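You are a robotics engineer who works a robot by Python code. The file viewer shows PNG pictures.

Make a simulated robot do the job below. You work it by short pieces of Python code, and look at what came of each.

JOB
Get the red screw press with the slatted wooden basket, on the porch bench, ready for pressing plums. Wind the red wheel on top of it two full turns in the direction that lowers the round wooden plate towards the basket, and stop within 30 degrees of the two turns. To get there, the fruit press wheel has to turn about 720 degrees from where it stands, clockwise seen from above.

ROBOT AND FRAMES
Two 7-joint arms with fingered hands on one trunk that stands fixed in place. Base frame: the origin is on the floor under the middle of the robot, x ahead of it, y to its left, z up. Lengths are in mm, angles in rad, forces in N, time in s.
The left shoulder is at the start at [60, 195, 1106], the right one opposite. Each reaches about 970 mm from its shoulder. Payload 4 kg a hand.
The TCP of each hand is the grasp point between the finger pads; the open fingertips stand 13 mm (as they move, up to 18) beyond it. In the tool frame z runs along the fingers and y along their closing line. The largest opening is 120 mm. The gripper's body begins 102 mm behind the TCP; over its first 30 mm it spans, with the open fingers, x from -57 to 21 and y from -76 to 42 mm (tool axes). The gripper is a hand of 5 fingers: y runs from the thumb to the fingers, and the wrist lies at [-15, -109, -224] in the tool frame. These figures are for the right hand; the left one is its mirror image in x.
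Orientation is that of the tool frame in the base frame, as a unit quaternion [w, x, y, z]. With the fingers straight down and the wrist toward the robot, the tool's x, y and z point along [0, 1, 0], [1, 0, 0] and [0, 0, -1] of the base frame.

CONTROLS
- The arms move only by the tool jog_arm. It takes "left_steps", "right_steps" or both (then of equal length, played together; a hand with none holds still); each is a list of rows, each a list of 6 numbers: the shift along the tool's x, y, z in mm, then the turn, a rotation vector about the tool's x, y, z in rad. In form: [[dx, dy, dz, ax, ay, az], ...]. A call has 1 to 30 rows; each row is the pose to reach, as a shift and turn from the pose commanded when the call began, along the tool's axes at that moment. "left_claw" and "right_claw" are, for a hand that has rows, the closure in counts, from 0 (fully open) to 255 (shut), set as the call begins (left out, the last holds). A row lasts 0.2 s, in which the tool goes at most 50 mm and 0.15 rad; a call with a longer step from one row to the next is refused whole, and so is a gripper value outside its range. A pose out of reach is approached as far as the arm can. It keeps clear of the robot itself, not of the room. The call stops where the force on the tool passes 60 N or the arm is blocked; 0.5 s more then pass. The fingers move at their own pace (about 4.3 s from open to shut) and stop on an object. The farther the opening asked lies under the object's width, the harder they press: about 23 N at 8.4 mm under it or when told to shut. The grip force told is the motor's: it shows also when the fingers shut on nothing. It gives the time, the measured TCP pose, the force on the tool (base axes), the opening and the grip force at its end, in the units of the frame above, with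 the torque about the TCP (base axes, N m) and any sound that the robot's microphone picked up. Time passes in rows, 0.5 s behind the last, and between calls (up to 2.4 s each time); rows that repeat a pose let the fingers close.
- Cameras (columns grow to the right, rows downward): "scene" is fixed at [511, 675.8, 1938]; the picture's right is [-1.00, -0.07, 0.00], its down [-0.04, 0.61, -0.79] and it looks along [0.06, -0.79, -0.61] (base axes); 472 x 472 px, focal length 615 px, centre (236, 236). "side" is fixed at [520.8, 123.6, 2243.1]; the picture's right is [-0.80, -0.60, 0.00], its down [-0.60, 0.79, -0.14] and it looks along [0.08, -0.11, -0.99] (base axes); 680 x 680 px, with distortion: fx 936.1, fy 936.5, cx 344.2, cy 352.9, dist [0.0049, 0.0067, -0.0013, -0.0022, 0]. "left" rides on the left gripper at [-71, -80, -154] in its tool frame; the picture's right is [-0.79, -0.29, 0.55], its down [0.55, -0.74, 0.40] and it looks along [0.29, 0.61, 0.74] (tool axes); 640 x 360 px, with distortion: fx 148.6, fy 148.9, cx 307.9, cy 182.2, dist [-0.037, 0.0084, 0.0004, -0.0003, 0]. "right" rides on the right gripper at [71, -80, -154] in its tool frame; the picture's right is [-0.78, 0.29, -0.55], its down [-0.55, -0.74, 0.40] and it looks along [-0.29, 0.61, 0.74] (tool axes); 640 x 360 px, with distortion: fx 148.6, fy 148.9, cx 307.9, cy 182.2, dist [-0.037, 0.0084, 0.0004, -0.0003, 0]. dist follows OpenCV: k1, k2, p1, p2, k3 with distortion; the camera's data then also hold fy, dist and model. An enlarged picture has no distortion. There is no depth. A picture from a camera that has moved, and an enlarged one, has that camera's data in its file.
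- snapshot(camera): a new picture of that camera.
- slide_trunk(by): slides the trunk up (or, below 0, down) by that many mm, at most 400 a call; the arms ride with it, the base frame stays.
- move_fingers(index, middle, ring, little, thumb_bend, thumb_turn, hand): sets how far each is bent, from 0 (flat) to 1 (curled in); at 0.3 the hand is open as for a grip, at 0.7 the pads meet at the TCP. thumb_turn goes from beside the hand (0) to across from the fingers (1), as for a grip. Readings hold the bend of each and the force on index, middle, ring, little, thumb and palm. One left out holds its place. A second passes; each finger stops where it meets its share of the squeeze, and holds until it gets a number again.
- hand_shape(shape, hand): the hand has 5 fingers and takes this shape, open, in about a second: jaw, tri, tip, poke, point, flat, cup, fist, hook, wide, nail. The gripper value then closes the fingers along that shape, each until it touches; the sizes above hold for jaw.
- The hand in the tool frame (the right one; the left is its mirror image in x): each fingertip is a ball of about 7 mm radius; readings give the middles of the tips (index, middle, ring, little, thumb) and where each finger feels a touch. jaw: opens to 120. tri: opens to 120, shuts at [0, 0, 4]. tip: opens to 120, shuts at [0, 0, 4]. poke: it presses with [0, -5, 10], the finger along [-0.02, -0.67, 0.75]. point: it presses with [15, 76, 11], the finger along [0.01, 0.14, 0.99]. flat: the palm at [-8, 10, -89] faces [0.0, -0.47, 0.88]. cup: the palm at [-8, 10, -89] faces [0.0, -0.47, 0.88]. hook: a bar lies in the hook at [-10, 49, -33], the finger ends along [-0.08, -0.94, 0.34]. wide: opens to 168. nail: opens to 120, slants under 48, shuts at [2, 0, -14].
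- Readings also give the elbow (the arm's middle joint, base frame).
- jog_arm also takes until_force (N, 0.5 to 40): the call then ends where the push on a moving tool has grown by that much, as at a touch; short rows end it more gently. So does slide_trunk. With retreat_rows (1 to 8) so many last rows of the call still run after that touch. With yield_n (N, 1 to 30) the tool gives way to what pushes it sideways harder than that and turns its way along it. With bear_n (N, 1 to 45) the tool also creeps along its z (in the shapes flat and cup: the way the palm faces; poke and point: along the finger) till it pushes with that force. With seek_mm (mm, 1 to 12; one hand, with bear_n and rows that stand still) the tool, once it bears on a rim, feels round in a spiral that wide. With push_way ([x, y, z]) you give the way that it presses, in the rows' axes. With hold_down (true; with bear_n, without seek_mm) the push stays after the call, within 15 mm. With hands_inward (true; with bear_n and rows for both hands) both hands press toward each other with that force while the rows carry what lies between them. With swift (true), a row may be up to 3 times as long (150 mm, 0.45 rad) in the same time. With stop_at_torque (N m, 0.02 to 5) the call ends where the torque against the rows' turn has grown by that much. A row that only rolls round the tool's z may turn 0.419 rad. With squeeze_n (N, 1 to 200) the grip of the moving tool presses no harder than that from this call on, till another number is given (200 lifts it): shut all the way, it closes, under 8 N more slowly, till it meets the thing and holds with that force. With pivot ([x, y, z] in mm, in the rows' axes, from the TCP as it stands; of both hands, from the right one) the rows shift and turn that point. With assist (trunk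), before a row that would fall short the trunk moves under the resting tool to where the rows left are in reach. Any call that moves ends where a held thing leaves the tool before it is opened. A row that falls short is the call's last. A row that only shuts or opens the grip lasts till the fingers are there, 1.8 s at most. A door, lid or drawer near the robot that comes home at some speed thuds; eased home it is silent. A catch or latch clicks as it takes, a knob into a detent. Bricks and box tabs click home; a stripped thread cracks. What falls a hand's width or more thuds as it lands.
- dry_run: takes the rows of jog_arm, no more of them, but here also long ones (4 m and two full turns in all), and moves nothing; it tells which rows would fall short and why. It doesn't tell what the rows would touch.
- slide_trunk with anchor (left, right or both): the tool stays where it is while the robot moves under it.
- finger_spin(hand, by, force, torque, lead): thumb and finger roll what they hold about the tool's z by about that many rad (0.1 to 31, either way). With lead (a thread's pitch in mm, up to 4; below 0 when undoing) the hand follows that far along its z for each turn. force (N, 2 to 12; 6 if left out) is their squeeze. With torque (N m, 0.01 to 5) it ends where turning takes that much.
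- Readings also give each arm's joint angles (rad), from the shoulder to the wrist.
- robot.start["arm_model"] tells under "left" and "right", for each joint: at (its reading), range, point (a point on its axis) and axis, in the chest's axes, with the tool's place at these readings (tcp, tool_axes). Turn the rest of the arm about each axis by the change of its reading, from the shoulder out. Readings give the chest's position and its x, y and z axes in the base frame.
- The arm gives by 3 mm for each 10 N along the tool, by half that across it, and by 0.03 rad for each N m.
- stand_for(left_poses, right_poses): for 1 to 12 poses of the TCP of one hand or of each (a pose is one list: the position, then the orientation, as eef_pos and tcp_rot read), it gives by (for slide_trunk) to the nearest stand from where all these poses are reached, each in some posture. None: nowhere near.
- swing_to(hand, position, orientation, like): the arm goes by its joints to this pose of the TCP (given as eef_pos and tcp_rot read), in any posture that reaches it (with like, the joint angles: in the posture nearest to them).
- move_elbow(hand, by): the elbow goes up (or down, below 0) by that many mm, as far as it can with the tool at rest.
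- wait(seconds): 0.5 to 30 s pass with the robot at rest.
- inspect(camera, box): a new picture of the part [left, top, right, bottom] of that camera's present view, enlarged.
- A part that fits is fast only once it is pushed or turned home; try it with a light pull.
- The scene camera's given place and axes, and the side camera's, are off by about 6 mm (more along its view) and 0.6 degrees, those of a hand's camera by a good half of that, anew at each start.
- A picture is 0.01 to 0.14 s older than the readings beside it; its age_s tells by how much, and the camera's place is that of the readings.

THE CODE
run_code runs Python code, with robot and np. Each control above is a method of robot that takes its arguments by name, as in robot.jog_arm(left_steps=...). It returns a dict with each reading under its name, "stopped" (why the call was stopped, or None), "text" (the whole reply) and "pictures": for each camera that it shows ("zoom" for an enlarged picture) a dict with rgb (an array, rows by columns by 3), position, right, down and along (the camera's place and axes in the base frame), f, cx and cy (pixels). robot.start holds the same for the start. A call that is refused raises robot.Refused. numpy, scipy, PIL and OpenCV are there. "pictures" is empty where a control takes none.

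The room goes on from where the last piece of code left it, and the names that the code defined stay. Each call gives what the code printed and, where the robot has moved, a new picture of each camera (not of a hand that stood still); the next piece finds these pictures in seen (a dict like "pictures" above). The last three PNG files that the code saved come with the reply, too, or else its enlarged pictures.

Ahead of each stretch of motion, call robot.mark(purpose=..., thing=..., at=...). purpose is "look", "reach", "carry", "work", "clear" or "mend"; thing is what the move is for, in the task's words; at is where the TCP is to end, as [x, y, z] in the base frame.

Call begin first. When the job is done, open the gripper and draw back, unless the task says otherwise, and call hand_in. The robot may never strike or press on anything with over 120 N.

Request:
begin()

```text
The code runs in /workdir/runs/start0.
time: 0.0
left_eef_pos: [350.5, 220.9, 1467.8]
left_tcp_rot: [0.0, 0.707, 0.707, 0.001]
left_ft_force: [-0.4, 0.8, -0.6]
left_ft_torque: [0.04, 0.02, 0.02]
left_gripper_width: 120.0
left_grasp_force: 0.0
left_shape: jaw
left_bend: [0.3, 0.3, 0.3, 0.3, 0.3, 0.97]
left_finger forces: [0.0, 0.0, 0.0, 0.1, 0.0, 0.1]
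left_fingertips: [[-6.0, 67.0, 4.5], [10.5, 66.5, 5.0], [28.1, 68.3, 0.8], [43.0, 69.0, -18.1], [-1.0, -67.2, 2.3]]
left_joint angles: [-0.506, -0.26, 0.288, 1.405, -0.602, 1.679, 0.513]
left_elbow: [9.3, 331.9, 1432.2]
right_eef_pos: [407.6, -70.5, 1437.2]
right_tcp_rot: [0.001, 0.707, 0.707, 0.0]
right_ft_force: [-0.2, -0.3, 0.5]
right_ft_torque: [0.0, -0.01, -0.02]
right_gripper_width: 119.7
right_grasp_force: 0.1
right_shape: jaw
right_bend: [0.3, 0.3, 0.3, 0.3, 0.3, 0.97]
right_finger forces: [0.1, 0.0, 0.0, 0.0, 0.0, 0.1]
right_fingertips: [[7.1, 67.6, 4.2], [-10.8, 67.0, 5.2], [-27.6, 67.8, -1.0], [-42.8, 69.3, -18.6], [-0.4, -66.8, 1.8]]
right_joint angles: [-0.92, -0.005, 0.099, 1.428, -0.716, 1.6, 0.834]
right_elbow: [80.6, -288.2, 1449.2]
trunk travel left (down, up): [-528.0, 62.0]
chest position: [1.1, 0.8, 1106.4]
chest axes: [[1.0, 0.0002, -0.0005], [-0.0002, 1.0, -0.0003], [0.0005, 0.0003, 1.0]]
at 0 s; pictures: scene, right, left, side
```

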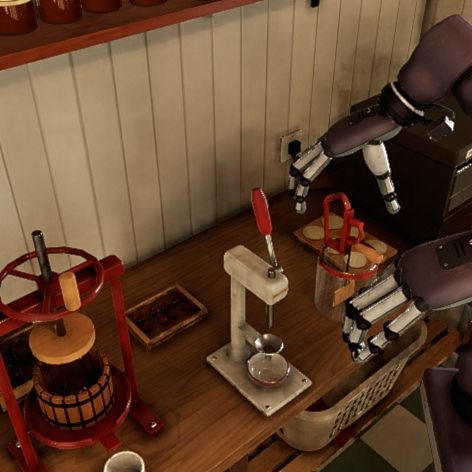

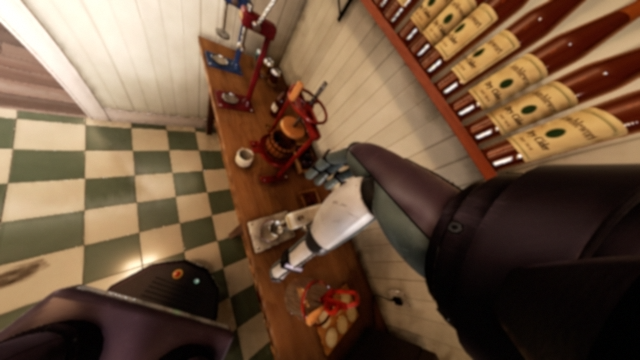

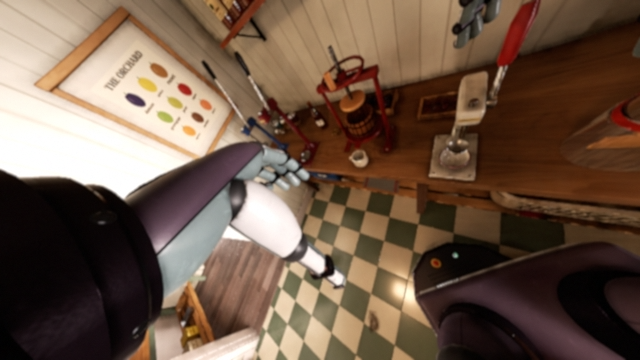

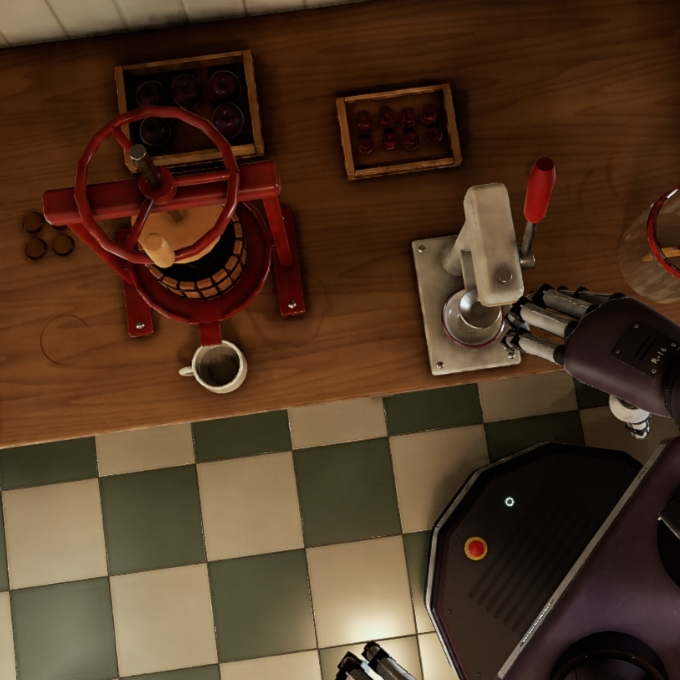

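```python
import json
from PIL import Image
S=robot.start
for k,v in S.items():
    if k not in('pictures','text'): print(k,v)
for c,p in S['pictures'].items():
    print(c,{k:v for k,v in p.items() if k!='rgb'})
z1=robot.inspect(camera='side',box=[40,80,280,320])
z2=robot.inspect(camera='scene',box=[0,215,150,365])
for z in (z1,z2): print({k:v for k,v in z['pictures']['zoom'].items() if k!='rgb'}, z['pictures']['zoom']['rgb'].shape)
```

```text
stopped None
time 0.0
left_eef_pos [350.5, 220.9, 1467.8]
left_tcp_rot [0.0, 0.707, 0.707, 0.001]
left_ft_force [-0.4, 0.8, -0.6]
left_ft_torque [0.04, 0.02, 0.02]
left_gripper_width 120.0
left_grasp_force 0.0
left_shape jaw
left_bend [0.3, 0.3, 0.3, 0.3, 0.3, 0.97]
left_finger forces [0.0, 0.0, 0.0, 0.1, 0.0, 0.1]
left_fingertips [[-6.0, 67.0, 4.5], [10.5, 66.5, 5.0], [28.1, 68.3, 0.8], [43.0, 69.0, -18.1], [-1.0, -67.2, 2.3]]
left_joint angles [-0.506, -0.26, 0.288, 1.405, -0.602, 1.679, 0.513]
left_elbow [9.3, 331.9, 1432.2]
right_eef_pos [407.6, -70.5, 1437.2]
right_tcp_rot [0.001, 0.707, 0.707, 0.0]
right_ft_force [-0.2, -0.3, 0.5]
right_ft_torque [0.0, -0.01, -0.02]
right_gripper_width 119.7
right_grasp_force 0.1
right_shape jaw
right_bend [0.3, 0.3, 0.3, 0.3, 0.3, 0.97]
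right_finger forces [0.1, 0.0, 0.0, 0.0, 0.0, 0.1]
right_fingertips [[7.1, 67.6, 4.2], [-10.8, 67.0, 5.2], [-27.6, 67.8, -1.0], [-42.8, 69.3, -18.6], [-0.4, -66.8, 1.8]]
right_joint angles [-0.92, -0.005, 0.099, 1.428, -0.716, 1.6, 0.834]
right_elbow [80.6, -288.2, 1449.2]
trunk travel left (down, up) [-528.0, 62.0]
chest position [1.1, 0.8, 1106.4]
chest axes [[1.0, 0.0002, -0.0005], [-0.0002, 1.0, -0.0003], [0.0005, 0.0003, 1.0]]
arm_model {'left': {'at': [-0.5058, -0.2604, 0.28815, 1.40516, -0.60127, 1.67901, 0.51382], 'range': [[-2.25147, 2.25147], [-1.46608, 2.05949], [-2.56563, 2.56563], [0.03491, 2.56563], [-2.86234, 2.86234], [-2.00713, 2.00713], [-3.00197, 3.00197]], 'point': [[59.5, 137.3, -155.8], [59.5, 194.3, 0.4], [35.6, 241.6, 91.8], [5.3, 330.7, 322.9], [63.6, 295.6, 420.8], [239.6, 234.5, 586.1], [281.8, 234.5, 530.3]], 'axis': [[-0.0005, 0.3426, 0.9395], [0.4846, 0.8219, -0.2995], [0.2257, -0.4483, -0.865], [0.7048, 0.6881, -0.1727], [-0.6261, 0.4889, -0.6074], [0.3924, 0.8708, 0.2963], [-0.6023, -0.0002, 0.7983]], 'slides': [False, False, False, False, False, False, False], 'tcp': [348.4, 219.5, 362.5], 'tool_axes': [[0.0001, 1.0, 0.0003], [1.0, -0.0001, 0.0005], [0.0005, 0.0003, -1.0]]}, 'right': {'at': [-0.91909, -0.00506, 0.10001, 1.42698, -0.71558, 1.60099, 0.83409], 'range': [[-2.25147, 2.25147], [-1.46608, 2.05949], [-2.56563, 2.56563], [0.03491, 2.56563], [-2.86234, 2.86234], [-2.00713, 2.00713], [-3.00197, 3.00197]], 'point': [[59.5, -138.0, -155.8], [59.5, -195.0, 0.2], [59.1, -231.7, 99.4], [77.9, -287.2, 341.9], [133.6, -220.7, 423.7], [296.6, -86.2, 555.8], [338.7, -86.2, 499.9]], 'axis': [[0.0005, 0.3432, -0.9393], [-0.7952, 0.5697, 0.2078], [-0.0035, -0.347, 0.9379], [-0.8517, 0.4925, 0.179], [0.5181, 0.7402, 0.4287], [-0.5913, 0.6721, -0.4458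], [0.6022, 0.0002, -0.7984]], 'slides': [False, False, False, False, False, False, False], 'tcp': [405.3, -71.2, 332.2], 'tool_axes': [[0.0001, 1.0, 0.0003], [1.0, -0.0001, 0.0005], [0.0005, 0.0003, -1.0]]}}
scene {'position': array([ 511. ,  675.8, 1938. ]), 'right': array([-0.9973, -0.0731,  0.    ]), 'down': array([-0.0445,  0.607 , -0.7935]), 'along': array([ 0.058 , -0.7914, -0.6086]), 'f': 614.7, 'cx': 236.0, 'cy': 236.0, 'age_s': 0.101}
right {'position': array([ 3.2820e+02, -7.0000e-01,  1.5905e+03]), 'right': array([ 0.2921, -0.7843,  0.5474]), 'down': array([-0.735 , -0.5502, -0.3963]), 'along': array([ 0.612 , -0.2865, -0.7372]), 'f': 148.6, 'cx': 307.9, 'cy': 182.2, 'fy': 148.9, 'dist': array([-0.037 ,  0.0084,  0.0004, -0.0003,  0.    ]), 'model': 'radial', 'age_s': 0.097}
left {'position': array([ 271.6,  149.5, 1620.4]), 'right': array([-0.2907, -0.7858, -0.546 ]), 'down': array([-0.7353,  0.5486, -0.398 ]), 'along': array([ 0.6122,  0.2858, -0.7372]), 'f': 148.6, 'cx': 307.9, 'cy': 182.2, 'fy': 148.9, 'dist': array([-0.037 ,  0.0084,  0.0004, -0.0003,  0.    ]), 'model': 'radial', 'age_s': 0.107}
side {'position': array([ 520.8,  123.6, 2243.1]), 'right': array([-0.7972, -0.6038,  0.    ]), 'down': array([-0.5982,  0.7898, -0.1357]), 'along': array([ 0.0819, -0.1082, -0.9907]), 'f': 936.1, 'cx': 344.2, 'cy': 352.9, 'fy': 936.5, 'dist': array([ 0.0049,  0.0067, -0.0013, -0.0022,  0.    ]), 'model': 'radial', 'age_s': 0.11}
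{'position': array([ 520.8,  123.6, 2243.1]), 'right': array([-0.7972, -0.6038,  0.    ]), 'down': array([-0.5982,  0.7898, -0.1357]), 'along': array([ 0.0819, -0.1082, -0.9907]), 'f': 2656.7, 'cx': 861.1, 'cy': 772.6, 'age_s': 0.11} (680, 680, 3)
{'position': array([ 511. ,  675.8, 1938. ]), 'right': array([-0.9973, -0.0731,  0.    ]), 'down': array([-0.0445,  0.607 , -0.7935]), 'along': array([ 0.058 , -0.7914, -0.6086]), 'f': 1934.4, 'cx': 742.6, 'cy': 66.1, 'age_s': 0.101} (472, 472, 3)
at 0 s; pictures: 002_zoom.png, 003_zoom.png
```

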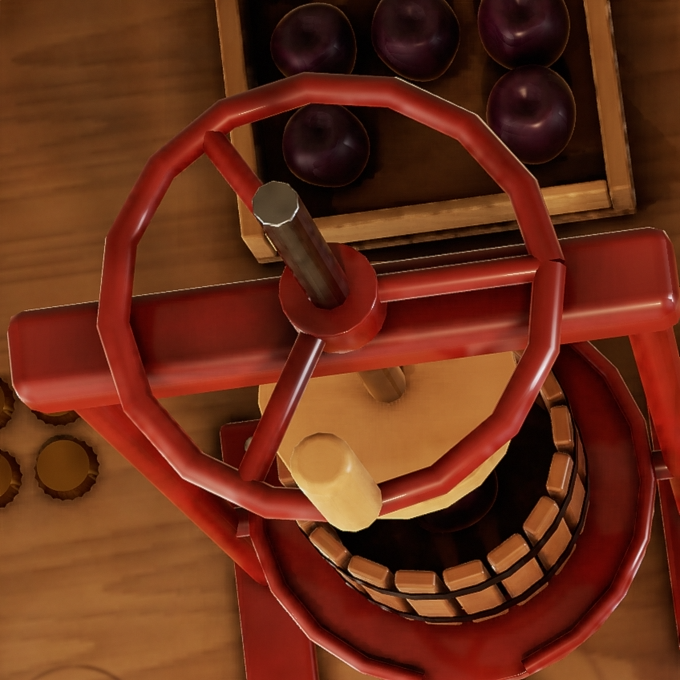

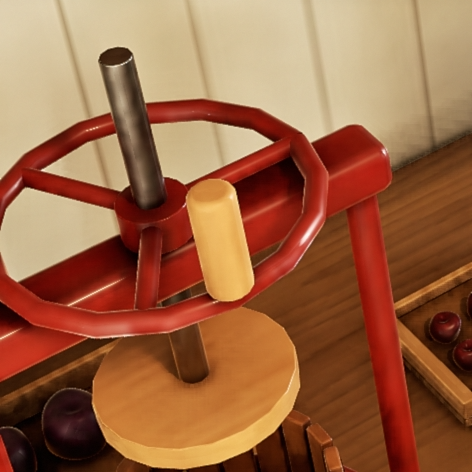

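```python
import cv2
def ray(p,u,v):
    if 'dist' in p:
        K=np.array([[p['f'],0,p['cx']],[0,p.get('fy',p['f']),p['cy']],[0,0,1]])
        x,y=cv2.undistortPoints(np.array([[[u,v]]],float),K,np.array(p['dist']))[0,0]
    else:
        x=(u-p['cx'])/p['f'];y=(v-p['cy'])/p['f']
    d=np.array(p['along'])+x*np.array(p['right'])+y*np.array(p['down'])
    return np.array(p['position'],float),d/np.linalg.norm(d)
def tri(*rs):
    A=np.zeros((3,3));b=np.zeros(3)
    for o,d in rs:
        M=np.eye(3)-np.outer(d,d);A+=M;b+=M@o
    X=np.linalg.solve(A,b)
    return X,[round(float(np.linalg.norm(np.cross(X-o,d))),1) for o,d in rs]
def proj(p,X):
    d=np.array(X,float)-p['position']
    x=d@p['right']/(d@p['along']);y=d@p['down']/(d@p['along'])
    if 'dist' in p:
        k1,k2,p1,p2,k3=p['dist'];r2=x*x+y*y;s=1+k1*r2+k2*r2*r2+k3*r2**3
        x,y=x*s+2*p1*x*y+p2*(r2+2*x*x),y*s+p1*(r2+2*y*y)+2*p2*x*y
    return np.array([p['cx']+p['f']*x,p['cy']+p.get('fy',p['f'])*y])
def atz(p,u,v,z):
    o,d=ray(p,u,v);return o+d*(z-o[2])/d[2]
A=z1['pictures']['zoom'];B=z2['pictures']['zoom']
np.set_printoptions(precision=1,suppress=True)
for n,a,b in [('spindle top',(275,203),(115,57)),('knob top',(320,458),(211,191)),('knob bot',(354,504),(230,285)),('hub top',(328,289),(151,201)),('plate top',(385,383),(194,373)),
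  ('spoke1',(548,268),(303,144)),('spoke2',(207,133),(15,175)),('spoke3',(245,492),(146,320))]:
    print(n,*tri(ray(A,*a),ray(B,*b)))
z3=robot.inspect(camera='left',box=[300,30,420,150])
z4=robot.inspect(camera='right',box=[240,70,360,190])
z5=robot.inspect(camera='side',box=[105,130,220,275])
```

```text
spindle top [ 851.8   -2.6 1406.3] [4.6, 4.6]
knob top [ 795.8   53.  1377.4] [4.7, 4.7]
knob bot [ 794.9   54.4 1321.4] [3.6, 3.6]
hub top [ 851.4   -2.1 1319.4] [4.6, 4.6]
plate top [ 851.1   -1.3 1201.1] [4.9, 4.9]
spoke1 [ 793.5  -57.2 1313.1] [6.1, 6.1]
spoke2 [ 926.5  -22.1 1313.9] [3.6, 3.6]
spoke3 [ 829.6   73.9 1316.1] [4.3, 4.3]
at 0 s; pictures: 004_zoom.png, 005_zoom.png, 006_zoom.png
```

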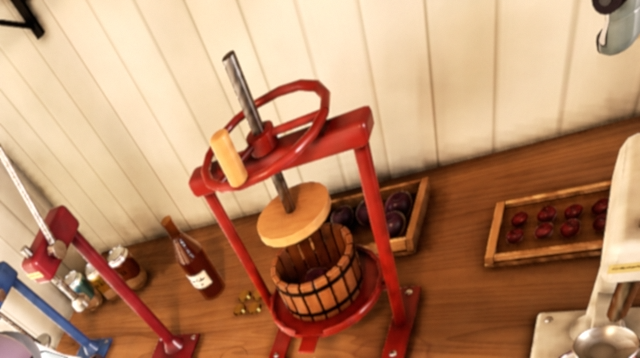

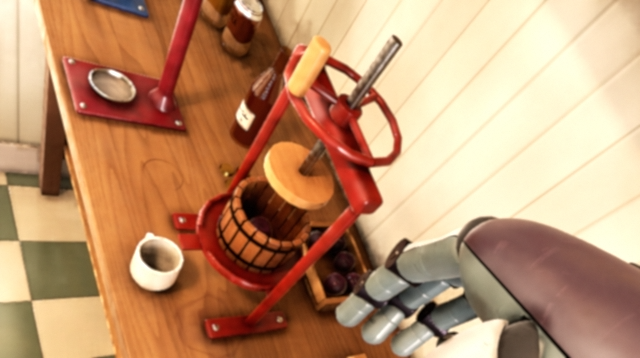

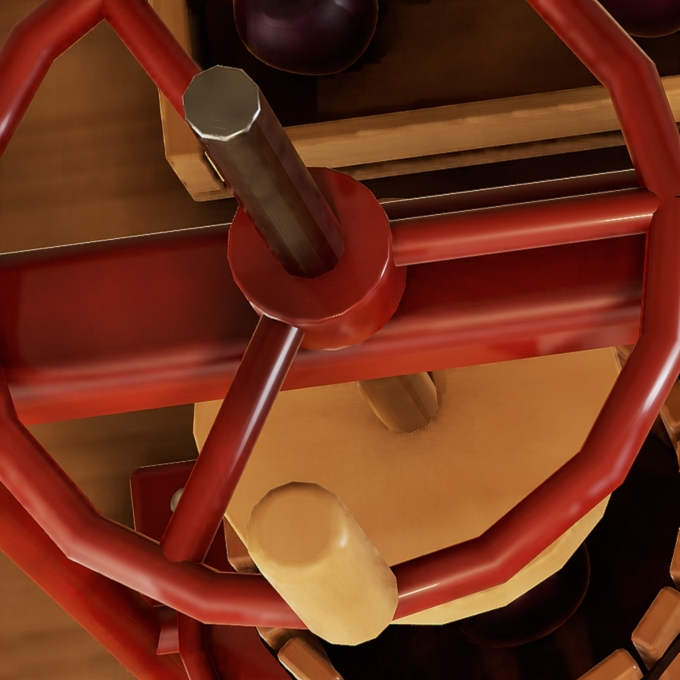

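```python
z6=robot.inspect(camera='left',box=[310,38,390,98])
z7=robot.inspect(camera='right',box=[275,72,345,132])
z8=robot.inspect(camera='scene',box=[280,70,472,262])
for z in (z6,z7,z8): print({k:v for k,v in z['pictures']['zoom'].items() if k!='rgb'}, z['pictures']['zoom']['rgb'].shape)
```

```text
{'position': array([ 271.6,  149.5, 1620.4]), 'right': array([-0.3, -0.8, -0.5]), 'down': array([-0.7,  0.5, -0.4]), 'along': array([ 0.6,  0.3, -0.7]), 'f': 829.1, 'cx': 76.3, 'cy': 832.7, 'age_s': 0.107} (358, 640, 3)
{'position': array([ 328.2,   -0.7, 1590.5]), 'right': array([ 0.3, -0.8,  0.5]), 'down': array([-0.7, -0.6, -0.4]), 'along': array([ 0.6, -0.3, -0.7]), 'f': 858.6, 'cx': 307.3, 'cy': 649.2, 'age_s': 0.097} (358, 640, 3)
{'position': array([ 511. ,  675.8, 1938. ]), 'right': array([-1. , -0.1,  0. ]), 'down': array([-0. ,  0.6, -0.8]), 'along': array([ 0.1, -0.8, -0.6]), 'f': 1511.2, 'cx': -108.2, 'cy': 408.1, 'age_s': 0.101} (472, 472, 3)
at 0 s; pictures: 007_zoom.png, 008_zoom.png, 009_zoom.png
```

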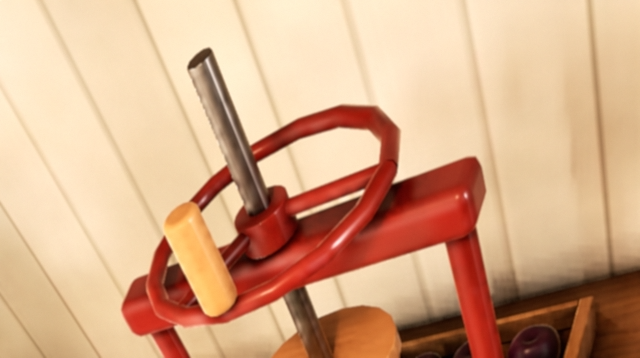

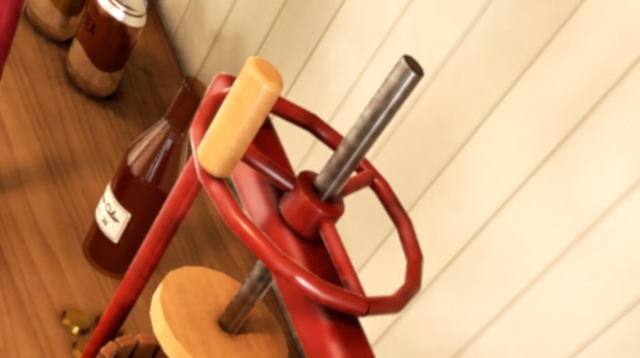

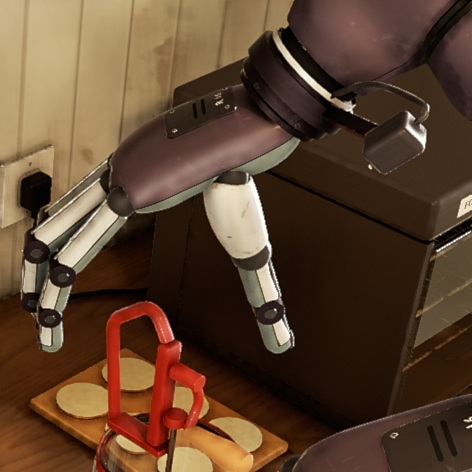

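```python
from scipy.spatial.transform import Rotation as Rot
from PIL import ImageDraw
def Rq(q): return Rot.from_quat([q[1],q[2],q[3],q[0]]).as_matrix()
def tips(r,h):
    return np.array(r[h+'_eef_pos'])+np.array(r[h+'_fingertips'])@Rq(r[h+'_tcp_rot']).T
C=z6['pictures']['zoom'];D=z7['pictures']['zoom'];E=z8['pictures']['zoom']
for n,a,b,c,d in [('spindle top',(275,203),(115,57),(199.5,58),(413,65)),('knob top',(320,458),(211,191),(180,213),(265,70)),('knob bot',(354,504),(230,285),(220,303),(214,164)),('hub top',(328,289),(151,201),(259,208),(322,192))]:
    rs=[ray(A,*a),ray(B,*b),ray(C,*c),ray(D,*d)]
    print(n,*tri(*rs),' hands only',*tri(*rs[2:]))
def overlay(p,pts,fn,scale=1):
    im=Image.fromarray(p['rgb']).convert('RGB');im=im.resize((int(im.width*scale),int(im.height*scale)),Image.LANCZOS);d=ImageDraw.Draw(im)
    for X,r in pts:
        u,v=proj(p,X)*scale;rr=max(2,scale*r*p['f']/((np.array(X)-p['position'])@p['along']))
        d.ellipse([u-rr,v-rr,u+rr,v+rr],outline=(0,255,0))
    im.save(fn)
T=[(x,7) for x in np.vstack([tips(S,'left'),tips(S,'right')])]
z9=robot.inspect(camera='scene',box=[270,160,472,380])
overlay(z9['pictures']['zoom'],T,'a.png',2)
z10=robot.inspect(camera='side',box=[480,260,680,460])
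overlay(z10['pictures']['zoom'],T,'b.png',1.4)
z11=robot.inspect(camera='left',box=[180,0,560,300])
overlay(z11['pictures']['zoom'],T,'c.png',2)
```

```text
spindle top [ 851.1   -4.5 1409.7] [5.1, 6.1, 6.5, 1.3]  hands only [ 834.2   -4.6 1417.3] [3.0, 3.0]
knob top [ 795.4   51.  1379.8] [5.2, 5.7, 6.5, 1.7]  hands only [ 775.5   49.6 1390.1] [2.6, 2.6]
knob bot [ 795.3   51.6 1323. ] [4.5, 5.0, 5.7, 1.3]  hands only [ 783.8   49.4 1331.1] [2.3, 2.3]
hub top [ 850.8   -4.  1323.1] [4.9, 6.4, 6.2, 0.5]  hands only [ 833.6   -4.1 1333.8] [2.0, 2.0]
at 0 s; pictures: a.png, b.png, c.png
```

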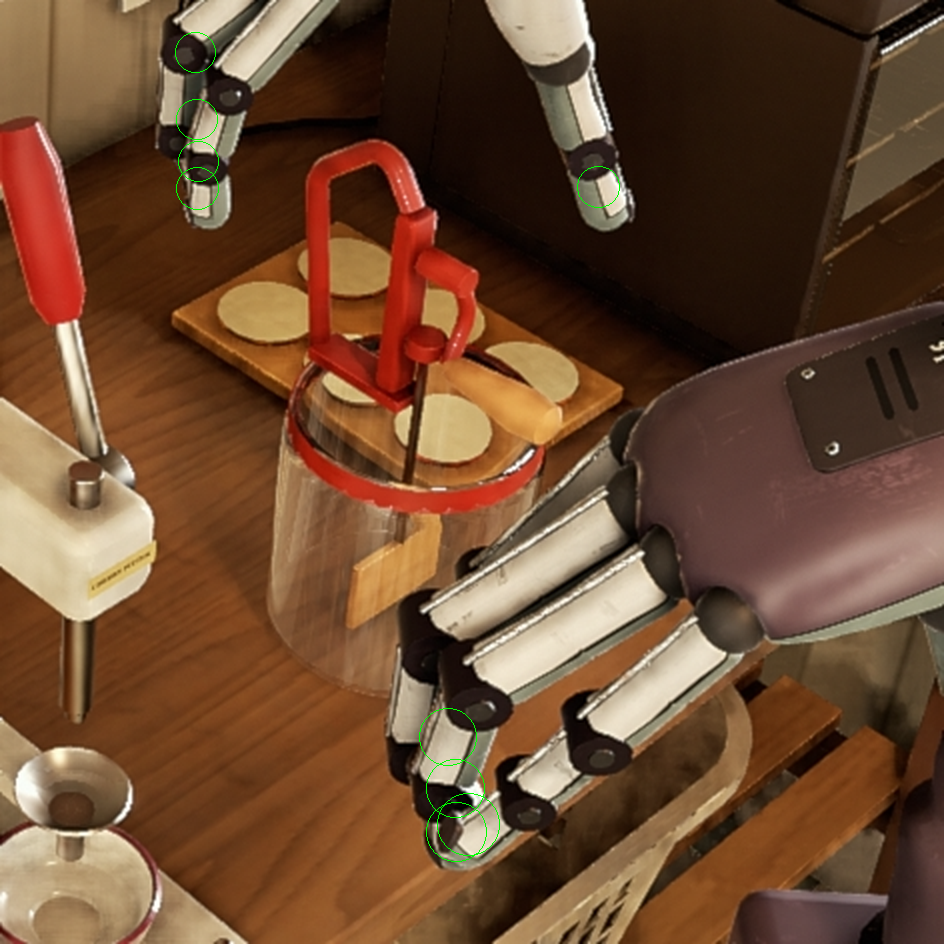

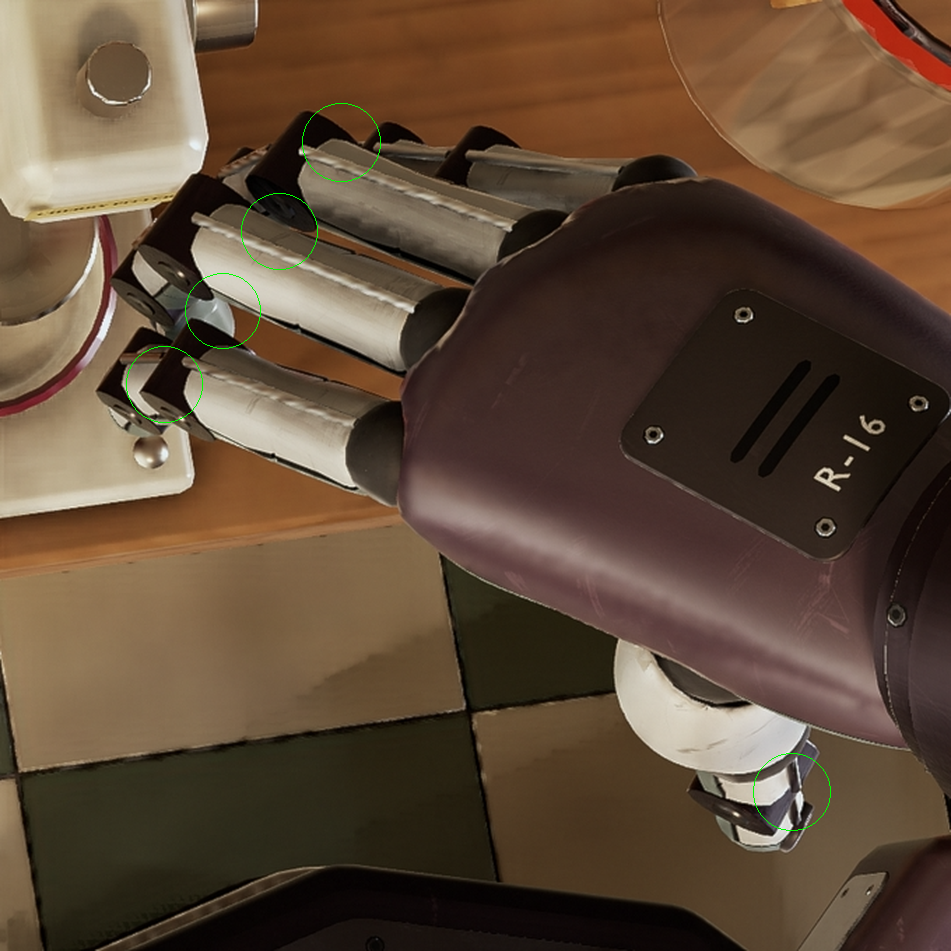

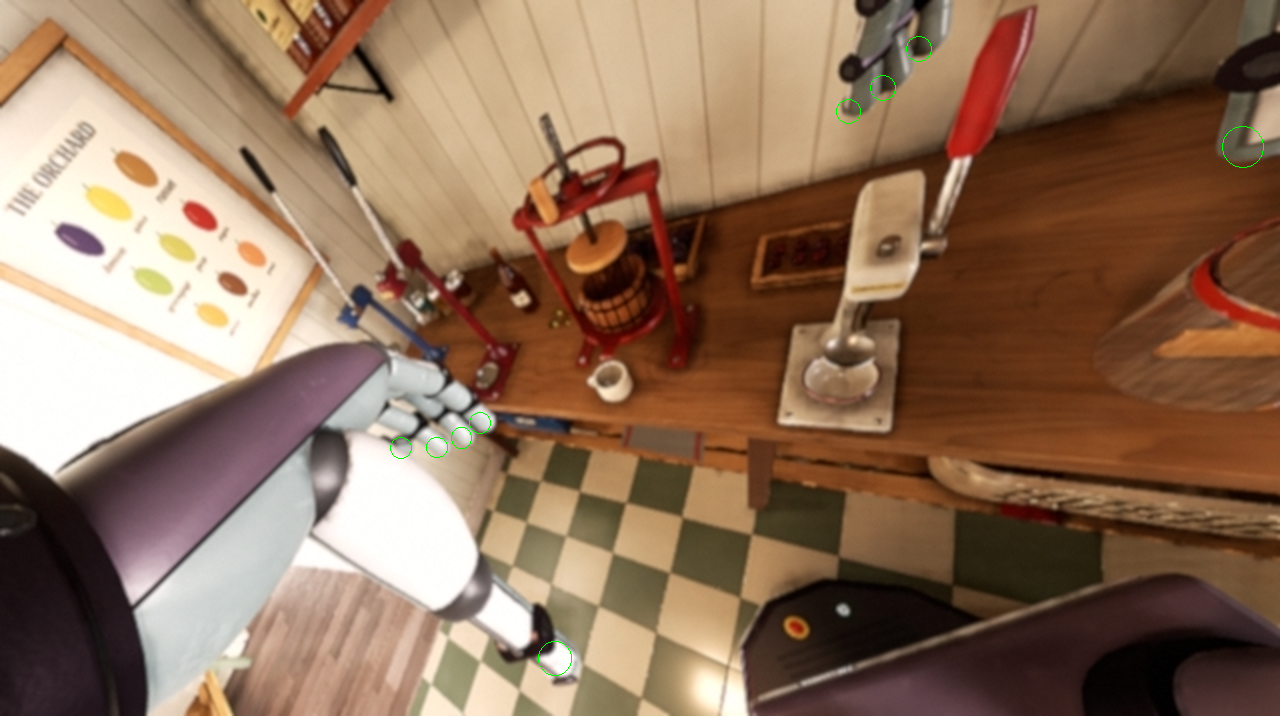

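```python
from scipy.optimize import least_squares
F=z9['pictures']['zoom'];G=z10['pictures']['zoom'];H=z11['pictures']['zoom']
TR=tips(S,'right');TL=tips(S,'left')
feat=[((275,203),(115,57),(199.5,58),(413,65)),((320,458),(211,191),(180,213),(265,70)),((354,504),(230,285),(220,303),(214,164)),((328,289),(151,201),(259,208),(322,192))]
def adj(p,e):
    q=dict(p);R=Rot.from_rotvec(e[3:]).as_matrix()
    q['position']=p['position']+e[:3]
    for k in('right','down','along'): q[k]=R@p[k]
    return q
def mm(p,X,uv): return (proj(p,X)-uv)*((X-p['position'])@p['along'])/p['f']
def res(x):
    e=x[:24].reshape(4,6);cx,cy,zs,zh,kx,ky,zk,zb=x[24:]
    P=np.array([[cx,cy,zs],[kx,ky,zk],[kx,ky,zb],[cx,cy,zh]]);r=[]
    for i,p in enumerate((A,B,C,D)):
        q=adj(p,e[i])
        for j in range(4): r+=list(mm(q,P[j],feat[j][i])/(0.6 if j<2 else 1.2))
        s=1 if i<2 else .55
        r+=list(e[i,:3]/(4*s))+list(e[i,3:]/(0.007*s))
    for i,p,X,uv,s in [(1,F,TR[0],(103.5,104),1.5),(1,F,TR[4],(305,104),3),(0,G,TR[1],(200/1.4,322/1.4),2),(0,G,TR[4],(768/1.4,812/1.4),2),(2,H,TR[0],(853/2,104/2),2),(2,H,TL[0],(483/2,419/2),1.5),(2,H,TL[2],(438/2,443/2),1.5)]:
        r+=list(mm(adj(p,e[i]),X,np.array(uv))/s)
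    return np.array(r)
x0=np.r_[np.zeros(24),851,-3,1408,1321,795,52,1379,1322]
sol=least_squares(res,x0,x_scale=np.r_[np.tile([1,1,1,.002,.002,.002],4),np.ones(8)])
print(sol.x[24:],sol.cost,np.sqrt(np.diag(np.linalg.inv(sol.jac.T@sol.jac)))[24:])
ECAM=dict(zip(('side','scene','left','right'),sol.x[:24].reshape(4,6)))
for k,e in ECAM.items(): print(k,e[:3],np.degrees(e[3:]))
# shelf edge
P=S['pictures']
o,d1=ray(P['scene'],0,70);_,d2=ray(P['scene'],255,2);n=np.cross(d1,d2)
for cam,uv in ((P['right'],(362,0)),(P['right'],(420,85)),(P['right'],(485,177)),(H,(145,57))):
    o2,d=ray(cam,*uv);print('shelf',o2+d*((o-o2)@n)/(d@n))
print('pitter handle top',*tri(ray(P['scene'],257,190),ray(P['side'],545,163),ray(H,510,6)))
print('capper handle?',atz(H,163,66,1450),atz(H,163,66,1500))
AM=S['arm_model']['left']
def fk(q,chest):
    R=np.eye(3);t=np.zeros(3);pts=[]
    for i in range(7):
        p=np.array(AM['point'][i]);a=np.array(AM['axis'][i]);pts.append(R@p+t+chest)
        Ri=Rot.from_rotvec(a/np.linalg.norm(a)*(q[i]-AM['at'][i])).as_matrix()
        t=R@(p-Ri@p)+t;R=R@Ri
    return R@np.array(AM['tcp'])+t+chest,R@np.array(AM['tool_axes']).T,np.array(pts)
for e in (0.04,0.2,0.3,0.4,0.5,0.6,0.8,1.0):
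    q=np.array(AM['at']);q[3]=e;pts=fk(q,np.zeros(3))[2];print(e,np.linalg.norm(pts[5]-pts[1]))
```

```text
[ 851.6   -6.  1411.  1324.2  795.6   49.5 1381.3 1324.1] 7.633477599123922 [2.1 1.5 1.9 2.3 1.9 1.3 1.8 2.2]
side [-1.3 -1.5 -1.8] [-0.2  0.1  0. ]
scene [1.  0.2 2. ] [-0.3 -0.1  0.1]
left [-0.4  2.2 -1. ] [0.1 0.1 0.1]
right [ 0.8 -1.2  1.4] [-0.  -0.1 -0. ]
shelf [1153.2   57.7 1578.8]
shelf [ 892.6 -223.3 1572. ]
shelf [ 673.7 -428.  1575.2]
shelf [1378.7  324.3 1591.4]
pitter handle top [ 545.1 -251.3 1339.7] [8.2, 5.9, 8.5]
capper handle? [2321.8  410.8 1450. ] [1720.2  334.1 1500. ]
0.04 710.9803433299205
0.2 716.5031438411836
0.3 717.6417832701757
0.4 716.9968180744346
0.5 714.5698877274108
0.6 710.3671622708671
0.8 696.6815748092454
1.0 676.0793288694457
at 0 s; pictures: none, as the robot has not moved
```

```python
CEN=np.array([851.6,-6.0]);ZK=1381.3;ZS=1411.0;RK=79.0
A0=np.radians(-14.2);PSI=np.radians(-9.6)
TIP=np.array([-6.3,67.0,4.6]);WR=np.array([15,-109,-224.])
def Rtool(phi,psi=PSI):
    f=np.array([np.cos(psi),np.sin(psi),0]);up=np.array([0,0,1.])
    z=f*np.cos(phi)-up*np.sin(phi);y=f*np.sin(phi)+up*np.cos(phi)
    return np.c_[np.cross(y,z),y,z]
def wrap(a): return (a+np.pi)%(2*np.pi)-np.pi
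def bump(d,w): 
    d=abs(wrap(d));return (1+np.cos(np.pi*d/w))/2 if d<w else 0.
PH0=61.;RF=78.
def pose(al,dz=0.,dr=0.):
    d=al-A0
    phi=np.radians(PH0+14*bump(d+np.radians(105),np.radians(115)))
    z=ZK-21+5*bump(d,np.radians(100))+dz
    tip=np.r_[CEN+(RF+dr)*np.array([np.cos(al),np.sin(al)]),z]
    R=Rtool(phi);return tip-R@TIP,R,tip,phi
def quat(R):
    q=Rot.from_matrix(R).as_quat();return [q[3],q[0],q[1],q[2]]
SH=np.array([60.6,195.1,1106.8+62]);L=[]
for a in range(166,-195,-15):
    p,R,tip,phi=pose(np.radians(a))
    s=R.T@(np.r_[CEN,ZS]-p)
    print(a,p,round(np.degrees(phi)),round(np.linalg.norm(p+R@WR-SH)),'spindle in tool',s,'palm gap',round((s-[8,10,-89])@[0,-.47,.88],1))
for a in range(166,-190,-30):
    p,R,_,_=pose(np.radians(a));L.append(list(p)+quat(R))
print(robot.stand_for(left_poses=L)['text'])
```

```text
166 [ 715.3   29.5 1335.9] 65 579 spindle in tool [-12.3 159.   -8.2] palm gap 1.1
151 [ 723.7   48.3 1333.5] 63 572 spindle in tool [-32.2 155.7  -6.5] palm gap 4.1
136 [ 736.4   64.6 1332.1] 61 574 spindle in tool [-50.4 147.8  -8.9] palm gap 5.7
121 [ 752.5   77.2 1331.8] 61 585 spindle in tool [-65.5 136.  -15.1] palm gap 5.8
106 [ 771.2   85.3 1331.8] 61 600 spindle in tool [-76.6 121.1 -23.4] palm gap 5.5
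91 [ 791.3   88.3 1331.8] 61 617 spindle in tool [-83.  104.1 -32.8] palm gap 5.2
76 [ 811.5   86.  1332. ] 61 634 spindle in tool [-84.1  86.3 -42.5] palm gap 5.0
61 [ 830.5   78.6 1332.6] 61 652 spindle in tool [-79.9  68.6 -51.7] palm gap 5.3
46 [ 846.9   66.5 1333.6] 61 668 spindle in tool [-70.7  52.2 -59.6] palm gap 6.0
31 [ 859.5   50.5 1334.7] 61 682 spindle in tool [-57.1  38.4 -65.9] palm gap 7.0
16 [ 867.7   31.9 1335.8] 61 692 spindle in tool [-40.   28.1 -70.4] palm gap 7.9
1 [ 870.7   11.7 1336.6] 61 699 spindle in tool [-20.6  22.2 -72.8] palm gap 8.5
-14 [ 868.2   -8.5 1337.1] 61 702 spindle in tool [ -0.3  20.8 -72.9] palm gap 9.1
-29 [ 860.2  -27.3 1338.2] 63 705 spindle in tool [ 19.6  22.9 -70.1] palm gap 10.6
-44 [ 847.1  -43.5 1339.9] 65 708 spindle in tool [ 37.8  28.7 -65.1] palm gap 12.2
-59 [ 830.1  -56.  1341.8] 67 709 spindle in tool [ 52.9  38.4 -59. ] palm gap 13.1
-74 [ 810.4  -64.  1343.8] 70 708 spindle in tool [ 64.   51.8 -52.9] palm gap 12.2
-89 [ 789.6  -66.9 1345.6] 73 703 spindle in tool [ 70.4  68.1 -47.4] palm gap 9.3
-104 [ 768.9  -64.5 1346.8] 74 693 spindle in tool [ 71.5  86.4 -42.5] palm gap 5.0
-119 [ 749.9  -57.  1347.4] 75 679 spindle in tool [ 67.3 105.1 -37.7] palm gap 0.5
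-134 [ 733.6  -44.9 1346.8] 74 659 spindle in tool [ 58.1 123.1 -32.4] palm gap -3.3
-149 [ 721.3  -29.1 1344.9] 73 637 spindle in tool [ 44.5 138.6 -26.3] palm gap -5.3
-164 [ 713.9  -10.5 1342.1] 70 615 spindle in tool [ 27.4 150.3 -19.5] palm gap -4.8
-179 [ 711.9    9.5 1339. ] 68 594 spindle in tool [  8.  157.2 -13. ] palm gap -2.3
-194 [ 715.3   29.5 1335.9] 65 579 spindle in tool [-12.3 159.   -8.2] palm gap 1.1
by: None
at 0 s; pictures: scene, side
```

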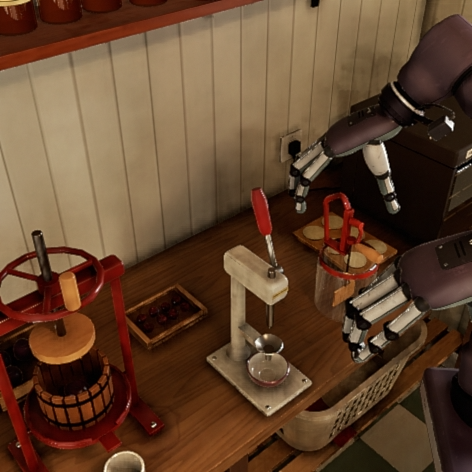

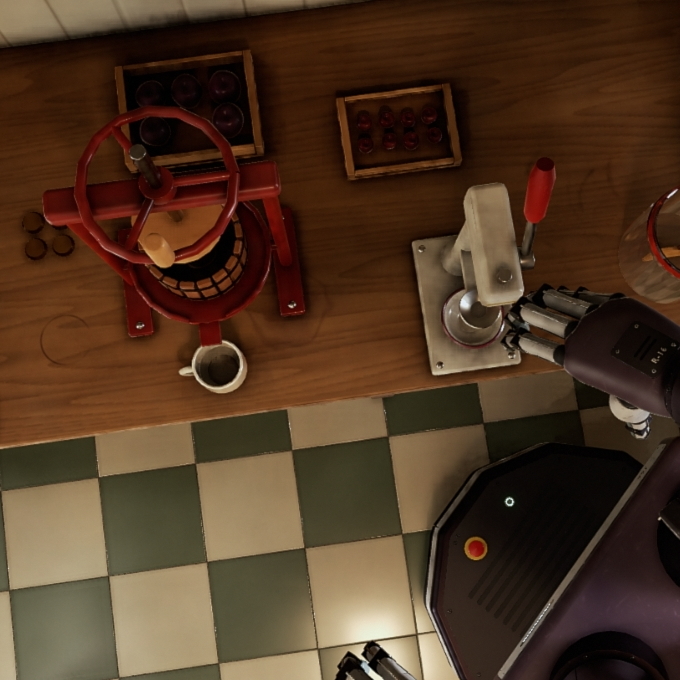

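```python
for a in range(166,-190,-30):
    p,R,_,_=pose(np.radians(a));r=robot.stand_for(left_poses=[list(p)+quat(R)])
    by=r.get('by');w=p+R@WR
    print(a,by,round(np.linalg.norm(w-SH)), None if by is None else round(np.linalg.norm(w-SH+[0,0,62-float(np.ravel(by)[-1])])))
def rows_from(p0,R0,poses):
    return [[float(v) for v in np.r_[R0.T@(p-p0),Rot.from_matrix(R0.T@R).as_rotvec()]] for p,R in poses]
p0=np.array(S['left_eef_pos']);R0=Rq(S['left_tcp_rot'])
ps=[(pose(np.radians(a))[0]-[0,0,62],pose(np.radians(a))[1]) for a in range(166,-195,-15)]
print(robot.dry_run(left_steps=rows_from(p0,R0,ps))['text'])
```

```text
166 0.0 579 616
136 0.0 574 610
106 0.0 600 634
76 0.0 634 667
46 None 668 None
16 None 692 None
-14 None 702 None
-44 None 708 None
-74 None 708 None
-104 None 693 None
-134 None 659 None
-164 0.0 615 652
every row is in reach
left fingertips at the last pose, as now bent (base frame): [[775.0, 11.0, 1298.0], [778.0, 28.0, 1298.0], [780.0, 45.0, 1303.0], [776.0, 61.0, 1320.0], [656.0, 38.0, 1244.0]]
at 0 s; pictures: scene, side
```

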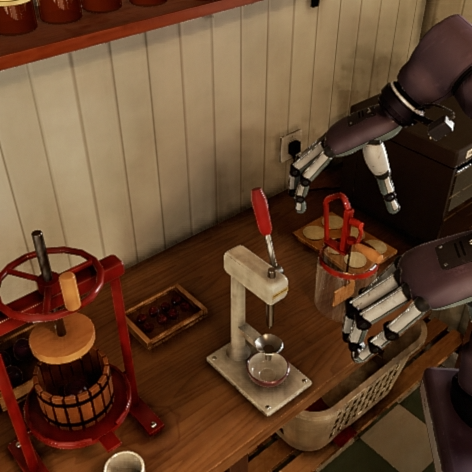

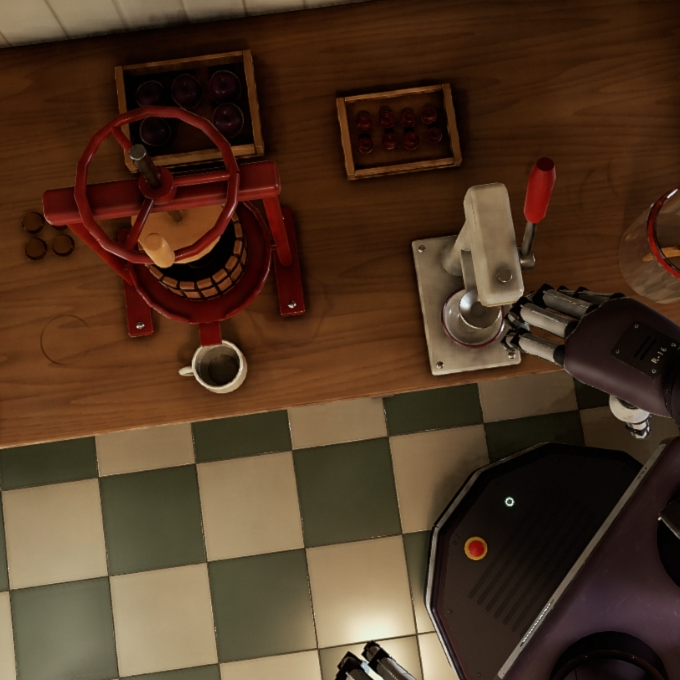

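```python
for ex in (4,8,12,18):
    ps=[(pose(np.radians(a))[0]-[-ex,0,62],pose(np.radians(a))[1]) for a in range(166,-195,-15)]
    print(ex,robot.dry_run(left_steps=rows_from(p0,R0,ps))['text'][:420],'\n')
def ik(p,R,q0,chest):
    def f(q):
        pp,RR,_=fk(q,chest);return np.r_[pp-p,200*Rot.from_matrix(R.T@RR).as_rotvec(),0.5*(q-q0)]
    rg=np.array(AM['range']);s=least_squares(f,q0,bounds=(rg[:,0],rg[:,1]));return s.x,np.linalg.norm(s.fun[:6])
chest=np.array([1.1,.8,1168.4]);q=np.array(AM['at'])
p1,R1=pose(np.radians(170))[:2]
np.set_printoptions(precision=2,suppress=True,linewidth=160)
for t in np.linspace(0,1,8):
    q,e=ik(p0+[0,0,62]+(p1-p0-[0,0,62])*t,R0@Rot.from_rotvec(t*Rot.from_matrix(R0.T@R1).as_rotvec()).as_matrix(),q,chest)
for a in range(166,-195,-20):
    q,e=ik(*pose(np.radians(a))[:2],q,chest);print(a,q,round(e,2),fk(q,chest)[2][3].round())
```

```text
4 every row is in reach
left fingertips at the last pose, as now bent (base frame): [[779.0, 11.0, 1298.0], [782.0, 28.0, 1298.0], [784.0, 45.0, 1303.0], [780.0, 61.0, 1320.0], [660.0, 38.0, 1244.0]] 

8 every row is in reach
left fingertips at the last pose, as now bent (base frame): [[783.0, 11.0, 1298.0], [786.0, 28.0, 1298.0], [788.0, 45.0, 1303.0], [784.0, 61.0, 1320.0], [664.0, 38.0, 1244.0]] 

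12 every row is in reach
left fingertips at the last pose, as now bent (base frame): [[787.0, 11.0, 1298.0], [790.0, 28.0, 1298.0], [792.0, 45.0, 1303.0], [788.0, 61.0, 1320.0], [668.0, 38.0, 1244.0]] 

18 left hand would fall short: row 16 (row 16: the arm is stretched; short by 21.0 mm and 0.052 rad; another posture of the arm reaches the last pose; with assist the robot looks for a place from which the rows are in reach)
left fingertips at the last pose, as now bent (base frame): [[793.0, 11.0, 1298.0], [796.0, 28.0, 1298.0], [798.0, 45.0, 1303.0], [794.0, 61.0, 1320.0], [674.0, 38.0, 1244.0]] 

166 [-0.43  0.34  0.06  1.66 -1.3   0.47  1.12] 0.0 [ 198.  242. 1492.]
146 [-0.4   0.32  0.    1.7  -1.44  0.37  1.23] 0.0 [ 195.  251. 1492.]
126 [-0.37  0.34 -0.01  1.66 -1.45  0.31  1.22] 0.0 [ 205.  253. 1487.]
106 [-0.31  0.4   0.03  1.57 -1.34  0.31  1.08] 0.0 [ 224.  251. 1478.]
86 [-0.26  0.48  0.1   1.44 -1.25  0.34  0.96] 0.0 [ 249.  246. 1465.]
66 [-0.23  0.57  0.16  1.3  -1.19  0.4   0.85] 0.0 [ 275.  237. 1447.]
46 [-0.23  0.67  0.22  1.15 -1.15  0.46  0.77] 0.0 [ 300.  222. 1428.]
26 [-0.25  0.77  0.26  1.   -1.14  0.52  0.72] 0.0 [ 320.  202. 1410.]
6 [-0.29  0.84  0.28  0.89 -1.14  0.57  0.7 ] 0.0 [ 333.  180. 1395.]
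-14 [-0.33  0.88  0.28  0.83 -1.15  0.61  0.71] 0.0 [ 336.  162. 1389.]
-34 [-0.38  0.91  0.3   0.78 -1.14  0.69  0.69] 0.0 [ 336.  146. 1386.]
-54 [-0.41  0.92  0.33  0.74 -1.12  0.79  0.66] 0.0 [ 333.  133. 1387.]
-74 [-0.44  0.9   0.35  0.76 -1.09  0.88  0.65] 0.0 [ 325.  130. 1395.]
-94 [-0.45  0.84  0.35  0.85 -1.06  0.93  0.68] 0.0 [ 312.  139. 1412.]
-114 [-0.44  0.74  0.34  1.01 -1.05  0.92  0.74] 0.0 [ 293.  160. 1434.]
-134 [-0.43  0.62  0.31  1.2  -1.05  0.86  0.81] 0.0 [ 268.  186. 1456.]
-154 [-0.4   0.5   0.27  1.39 -1.1   0.75  0.9 ] 0.0 [ 241.  212. 1473.]
-174 [-0.38  0.4   0.22  1.55 -1.2   0.62  1.01] 0.0 [ 218.  234. 1484.]
-194 [-0.35  0.34  0.16  1.66 -1.34  0.49  1.14] 0.0 [ 202.  250. 1489.]
at 0 s; pictures: scene, side
```

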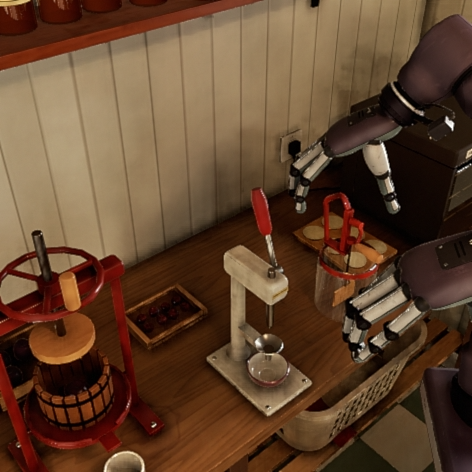

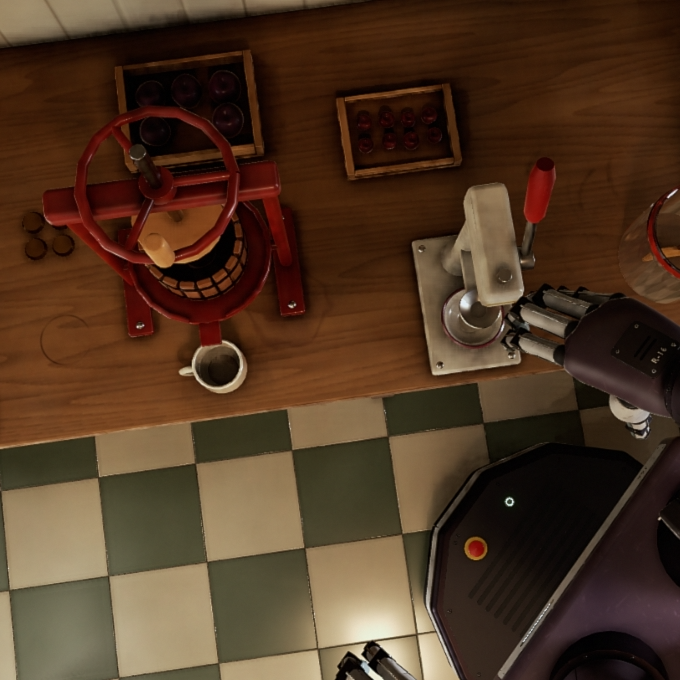

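```python
robot.mark(purpose='reach',thing='red wheel of the fruit press',at=[730,15,1345])
r=robot.slide_trunk(by=60)
print(r['text'])
r=robot.move_fingers(hand='left',index=0.4,middle=0,ring=0,little=0,thumb_bend=0,thumb_turn=0)
print(r['text'])
```

```text
time: 1.3
left_eef_pos: [350.2, 219.8, 1527.7]
left_tcp_rot: [0.0, 0.707, 0.707, 0.0]
left_ft_force: [-0.2, 0.6, 0.1]
left_ft_torque: [0.01, -0.03, 0.01]
left_gripper_width: 120.0
left_grasp_force: 0.1
left_shape: jaw
left_bend: [0.3, 0.3, 0.3, 0.3, 0.3, 0.97]
left_finger forces: [0.0, 0.0, 0.0, 0.1, 0.0, 0.0]
left_fingertips: [[-6.0, 67.0, 4.5], [10.5, 66.5, 5.0], [28.1, 68.3, 0.8], [43.0, 69.0, -18.1], [-1.0, -67.2, 2.3]]
left_joint angles: [-0.511, -0.26, 0.283, 1.408, -0.602, 1.677, 0.517]
left_elbow: [5.0, 331.5, 1490.5]
right_eef_pos: [407.6, -71.2, 1496.3]
right_tcp_rot: [0.001, 0.707, 0.708, -0.001]
right_ft_force: [0.6, -0.4, 0.3]
right_ft_torque: [0.02, 0.0, 0.0]
right_gripper_width: 119.8
right_grasp_force: 0.0
right_shape: jaw
right_bend: [0.3, 0.3, 0.3, 0.3, 0.3, 0.97]
right_finger forces: [0.0, 0.1, 0.1, 0.0, 0.0, 0.1]
right_fingertips: [[7.1, 67.6, 4.2], [-10.8, 67.0, 5.2], [-27.6, 67.8, -1.0], [-42.8, 69.3, -18.6], [-0.4, -66.8, 1.8]]
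right_joint angles: [-0.895, -0.005, 0.12, 1.429, -0.714, 1.597, 0.833]
right_elbow: [76.4, -288.4, 1506.6]
trunk travel left (down, up): [-588.0, 2.0]
chest position: [0.0, 0.5, 1165.9]
chest axes: [[1.0, 0.0, -0.0003], [0.0, 1.0, -0.0003], [0.0003, 0.0003, 1.0]]
time: 3.5
left_eef_pos: [350.6, 220.4, 1527.0]
left_tcp_rot: [0.0, 0.707, 0.707, 0.0]
left_ft_force: [-0.1, -0.3, 0.1]
left_mean force: [0.02, -0.12, 0.0]
left_ft_torque: [-0.02, 0.02, 0.01]
left_gripper_width: 140.1
left_grasp_force: 0.1
left_shape: fingers
left_bend: [0.4, 0.04, 0.02, 0.26, 0.0, 0.56]
left_finger forces: [0.0, 0.0, 0.0, 0.0, 0.0, 0.0]
left_fingertips: [[-6.3, 51.5, 5.4], [11.7, 122.1, -13.9], [33.6, 117.1, -22.5], [52.1, 71.2, -19.5], [-75.6, -81.3, -31.7]]
left_joint angles: [-0.513, -0.257, 0.286, 1.403, -0.604, 1.681, 0.517]
left_elbow: [5.7, 331.1, 1490.6]
right_eef_pos: [406.6, -71.0, 1497.7]
right_tcp_rot: [0.0, 0.707, 0.707, -0.001]
right_ft_force: [0.3, 0.6, 0.7]
right_mean force: [-0.03, 0.19, 0.11]
right_ft_torque: [0.02, 0.0, 0.0]
right_gripper_width: 119.8
right_grasp_force: 0.0
right_shape: jaw
right_bend: [0.3, 0.3, 0.3, 0.3, 0.3, 0.97]
right_finger forces: [0.1, 0.1, 0.1, 0.0, 0.1, 0.0]
right_fingertips: [[7.1, 67.6, 4.2], [-10.8, 67.0, 5.2], [-27.6, 67.8, -1.0], [-42.8, 69.3, -18.6], [-0.4, -66.8, 1.8]]
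right_joint angles: [-0.895, -0.003, 0.12, 1.426, -0.716, 1.6, 0.833]
right_elbow: [78.4, -285.2, 1505.3]
trunk travel left (down, up): [-588.0, 2.0]
chest position: [0.2, 0.5, 1165.6]
chest axes: [[1.0, 0.0, -0.0005], [0.0, 1.0, -0.0003], [0.0005, 0.0003, 1.0]]
at 4 s; pictures: scene, right, left, side
```

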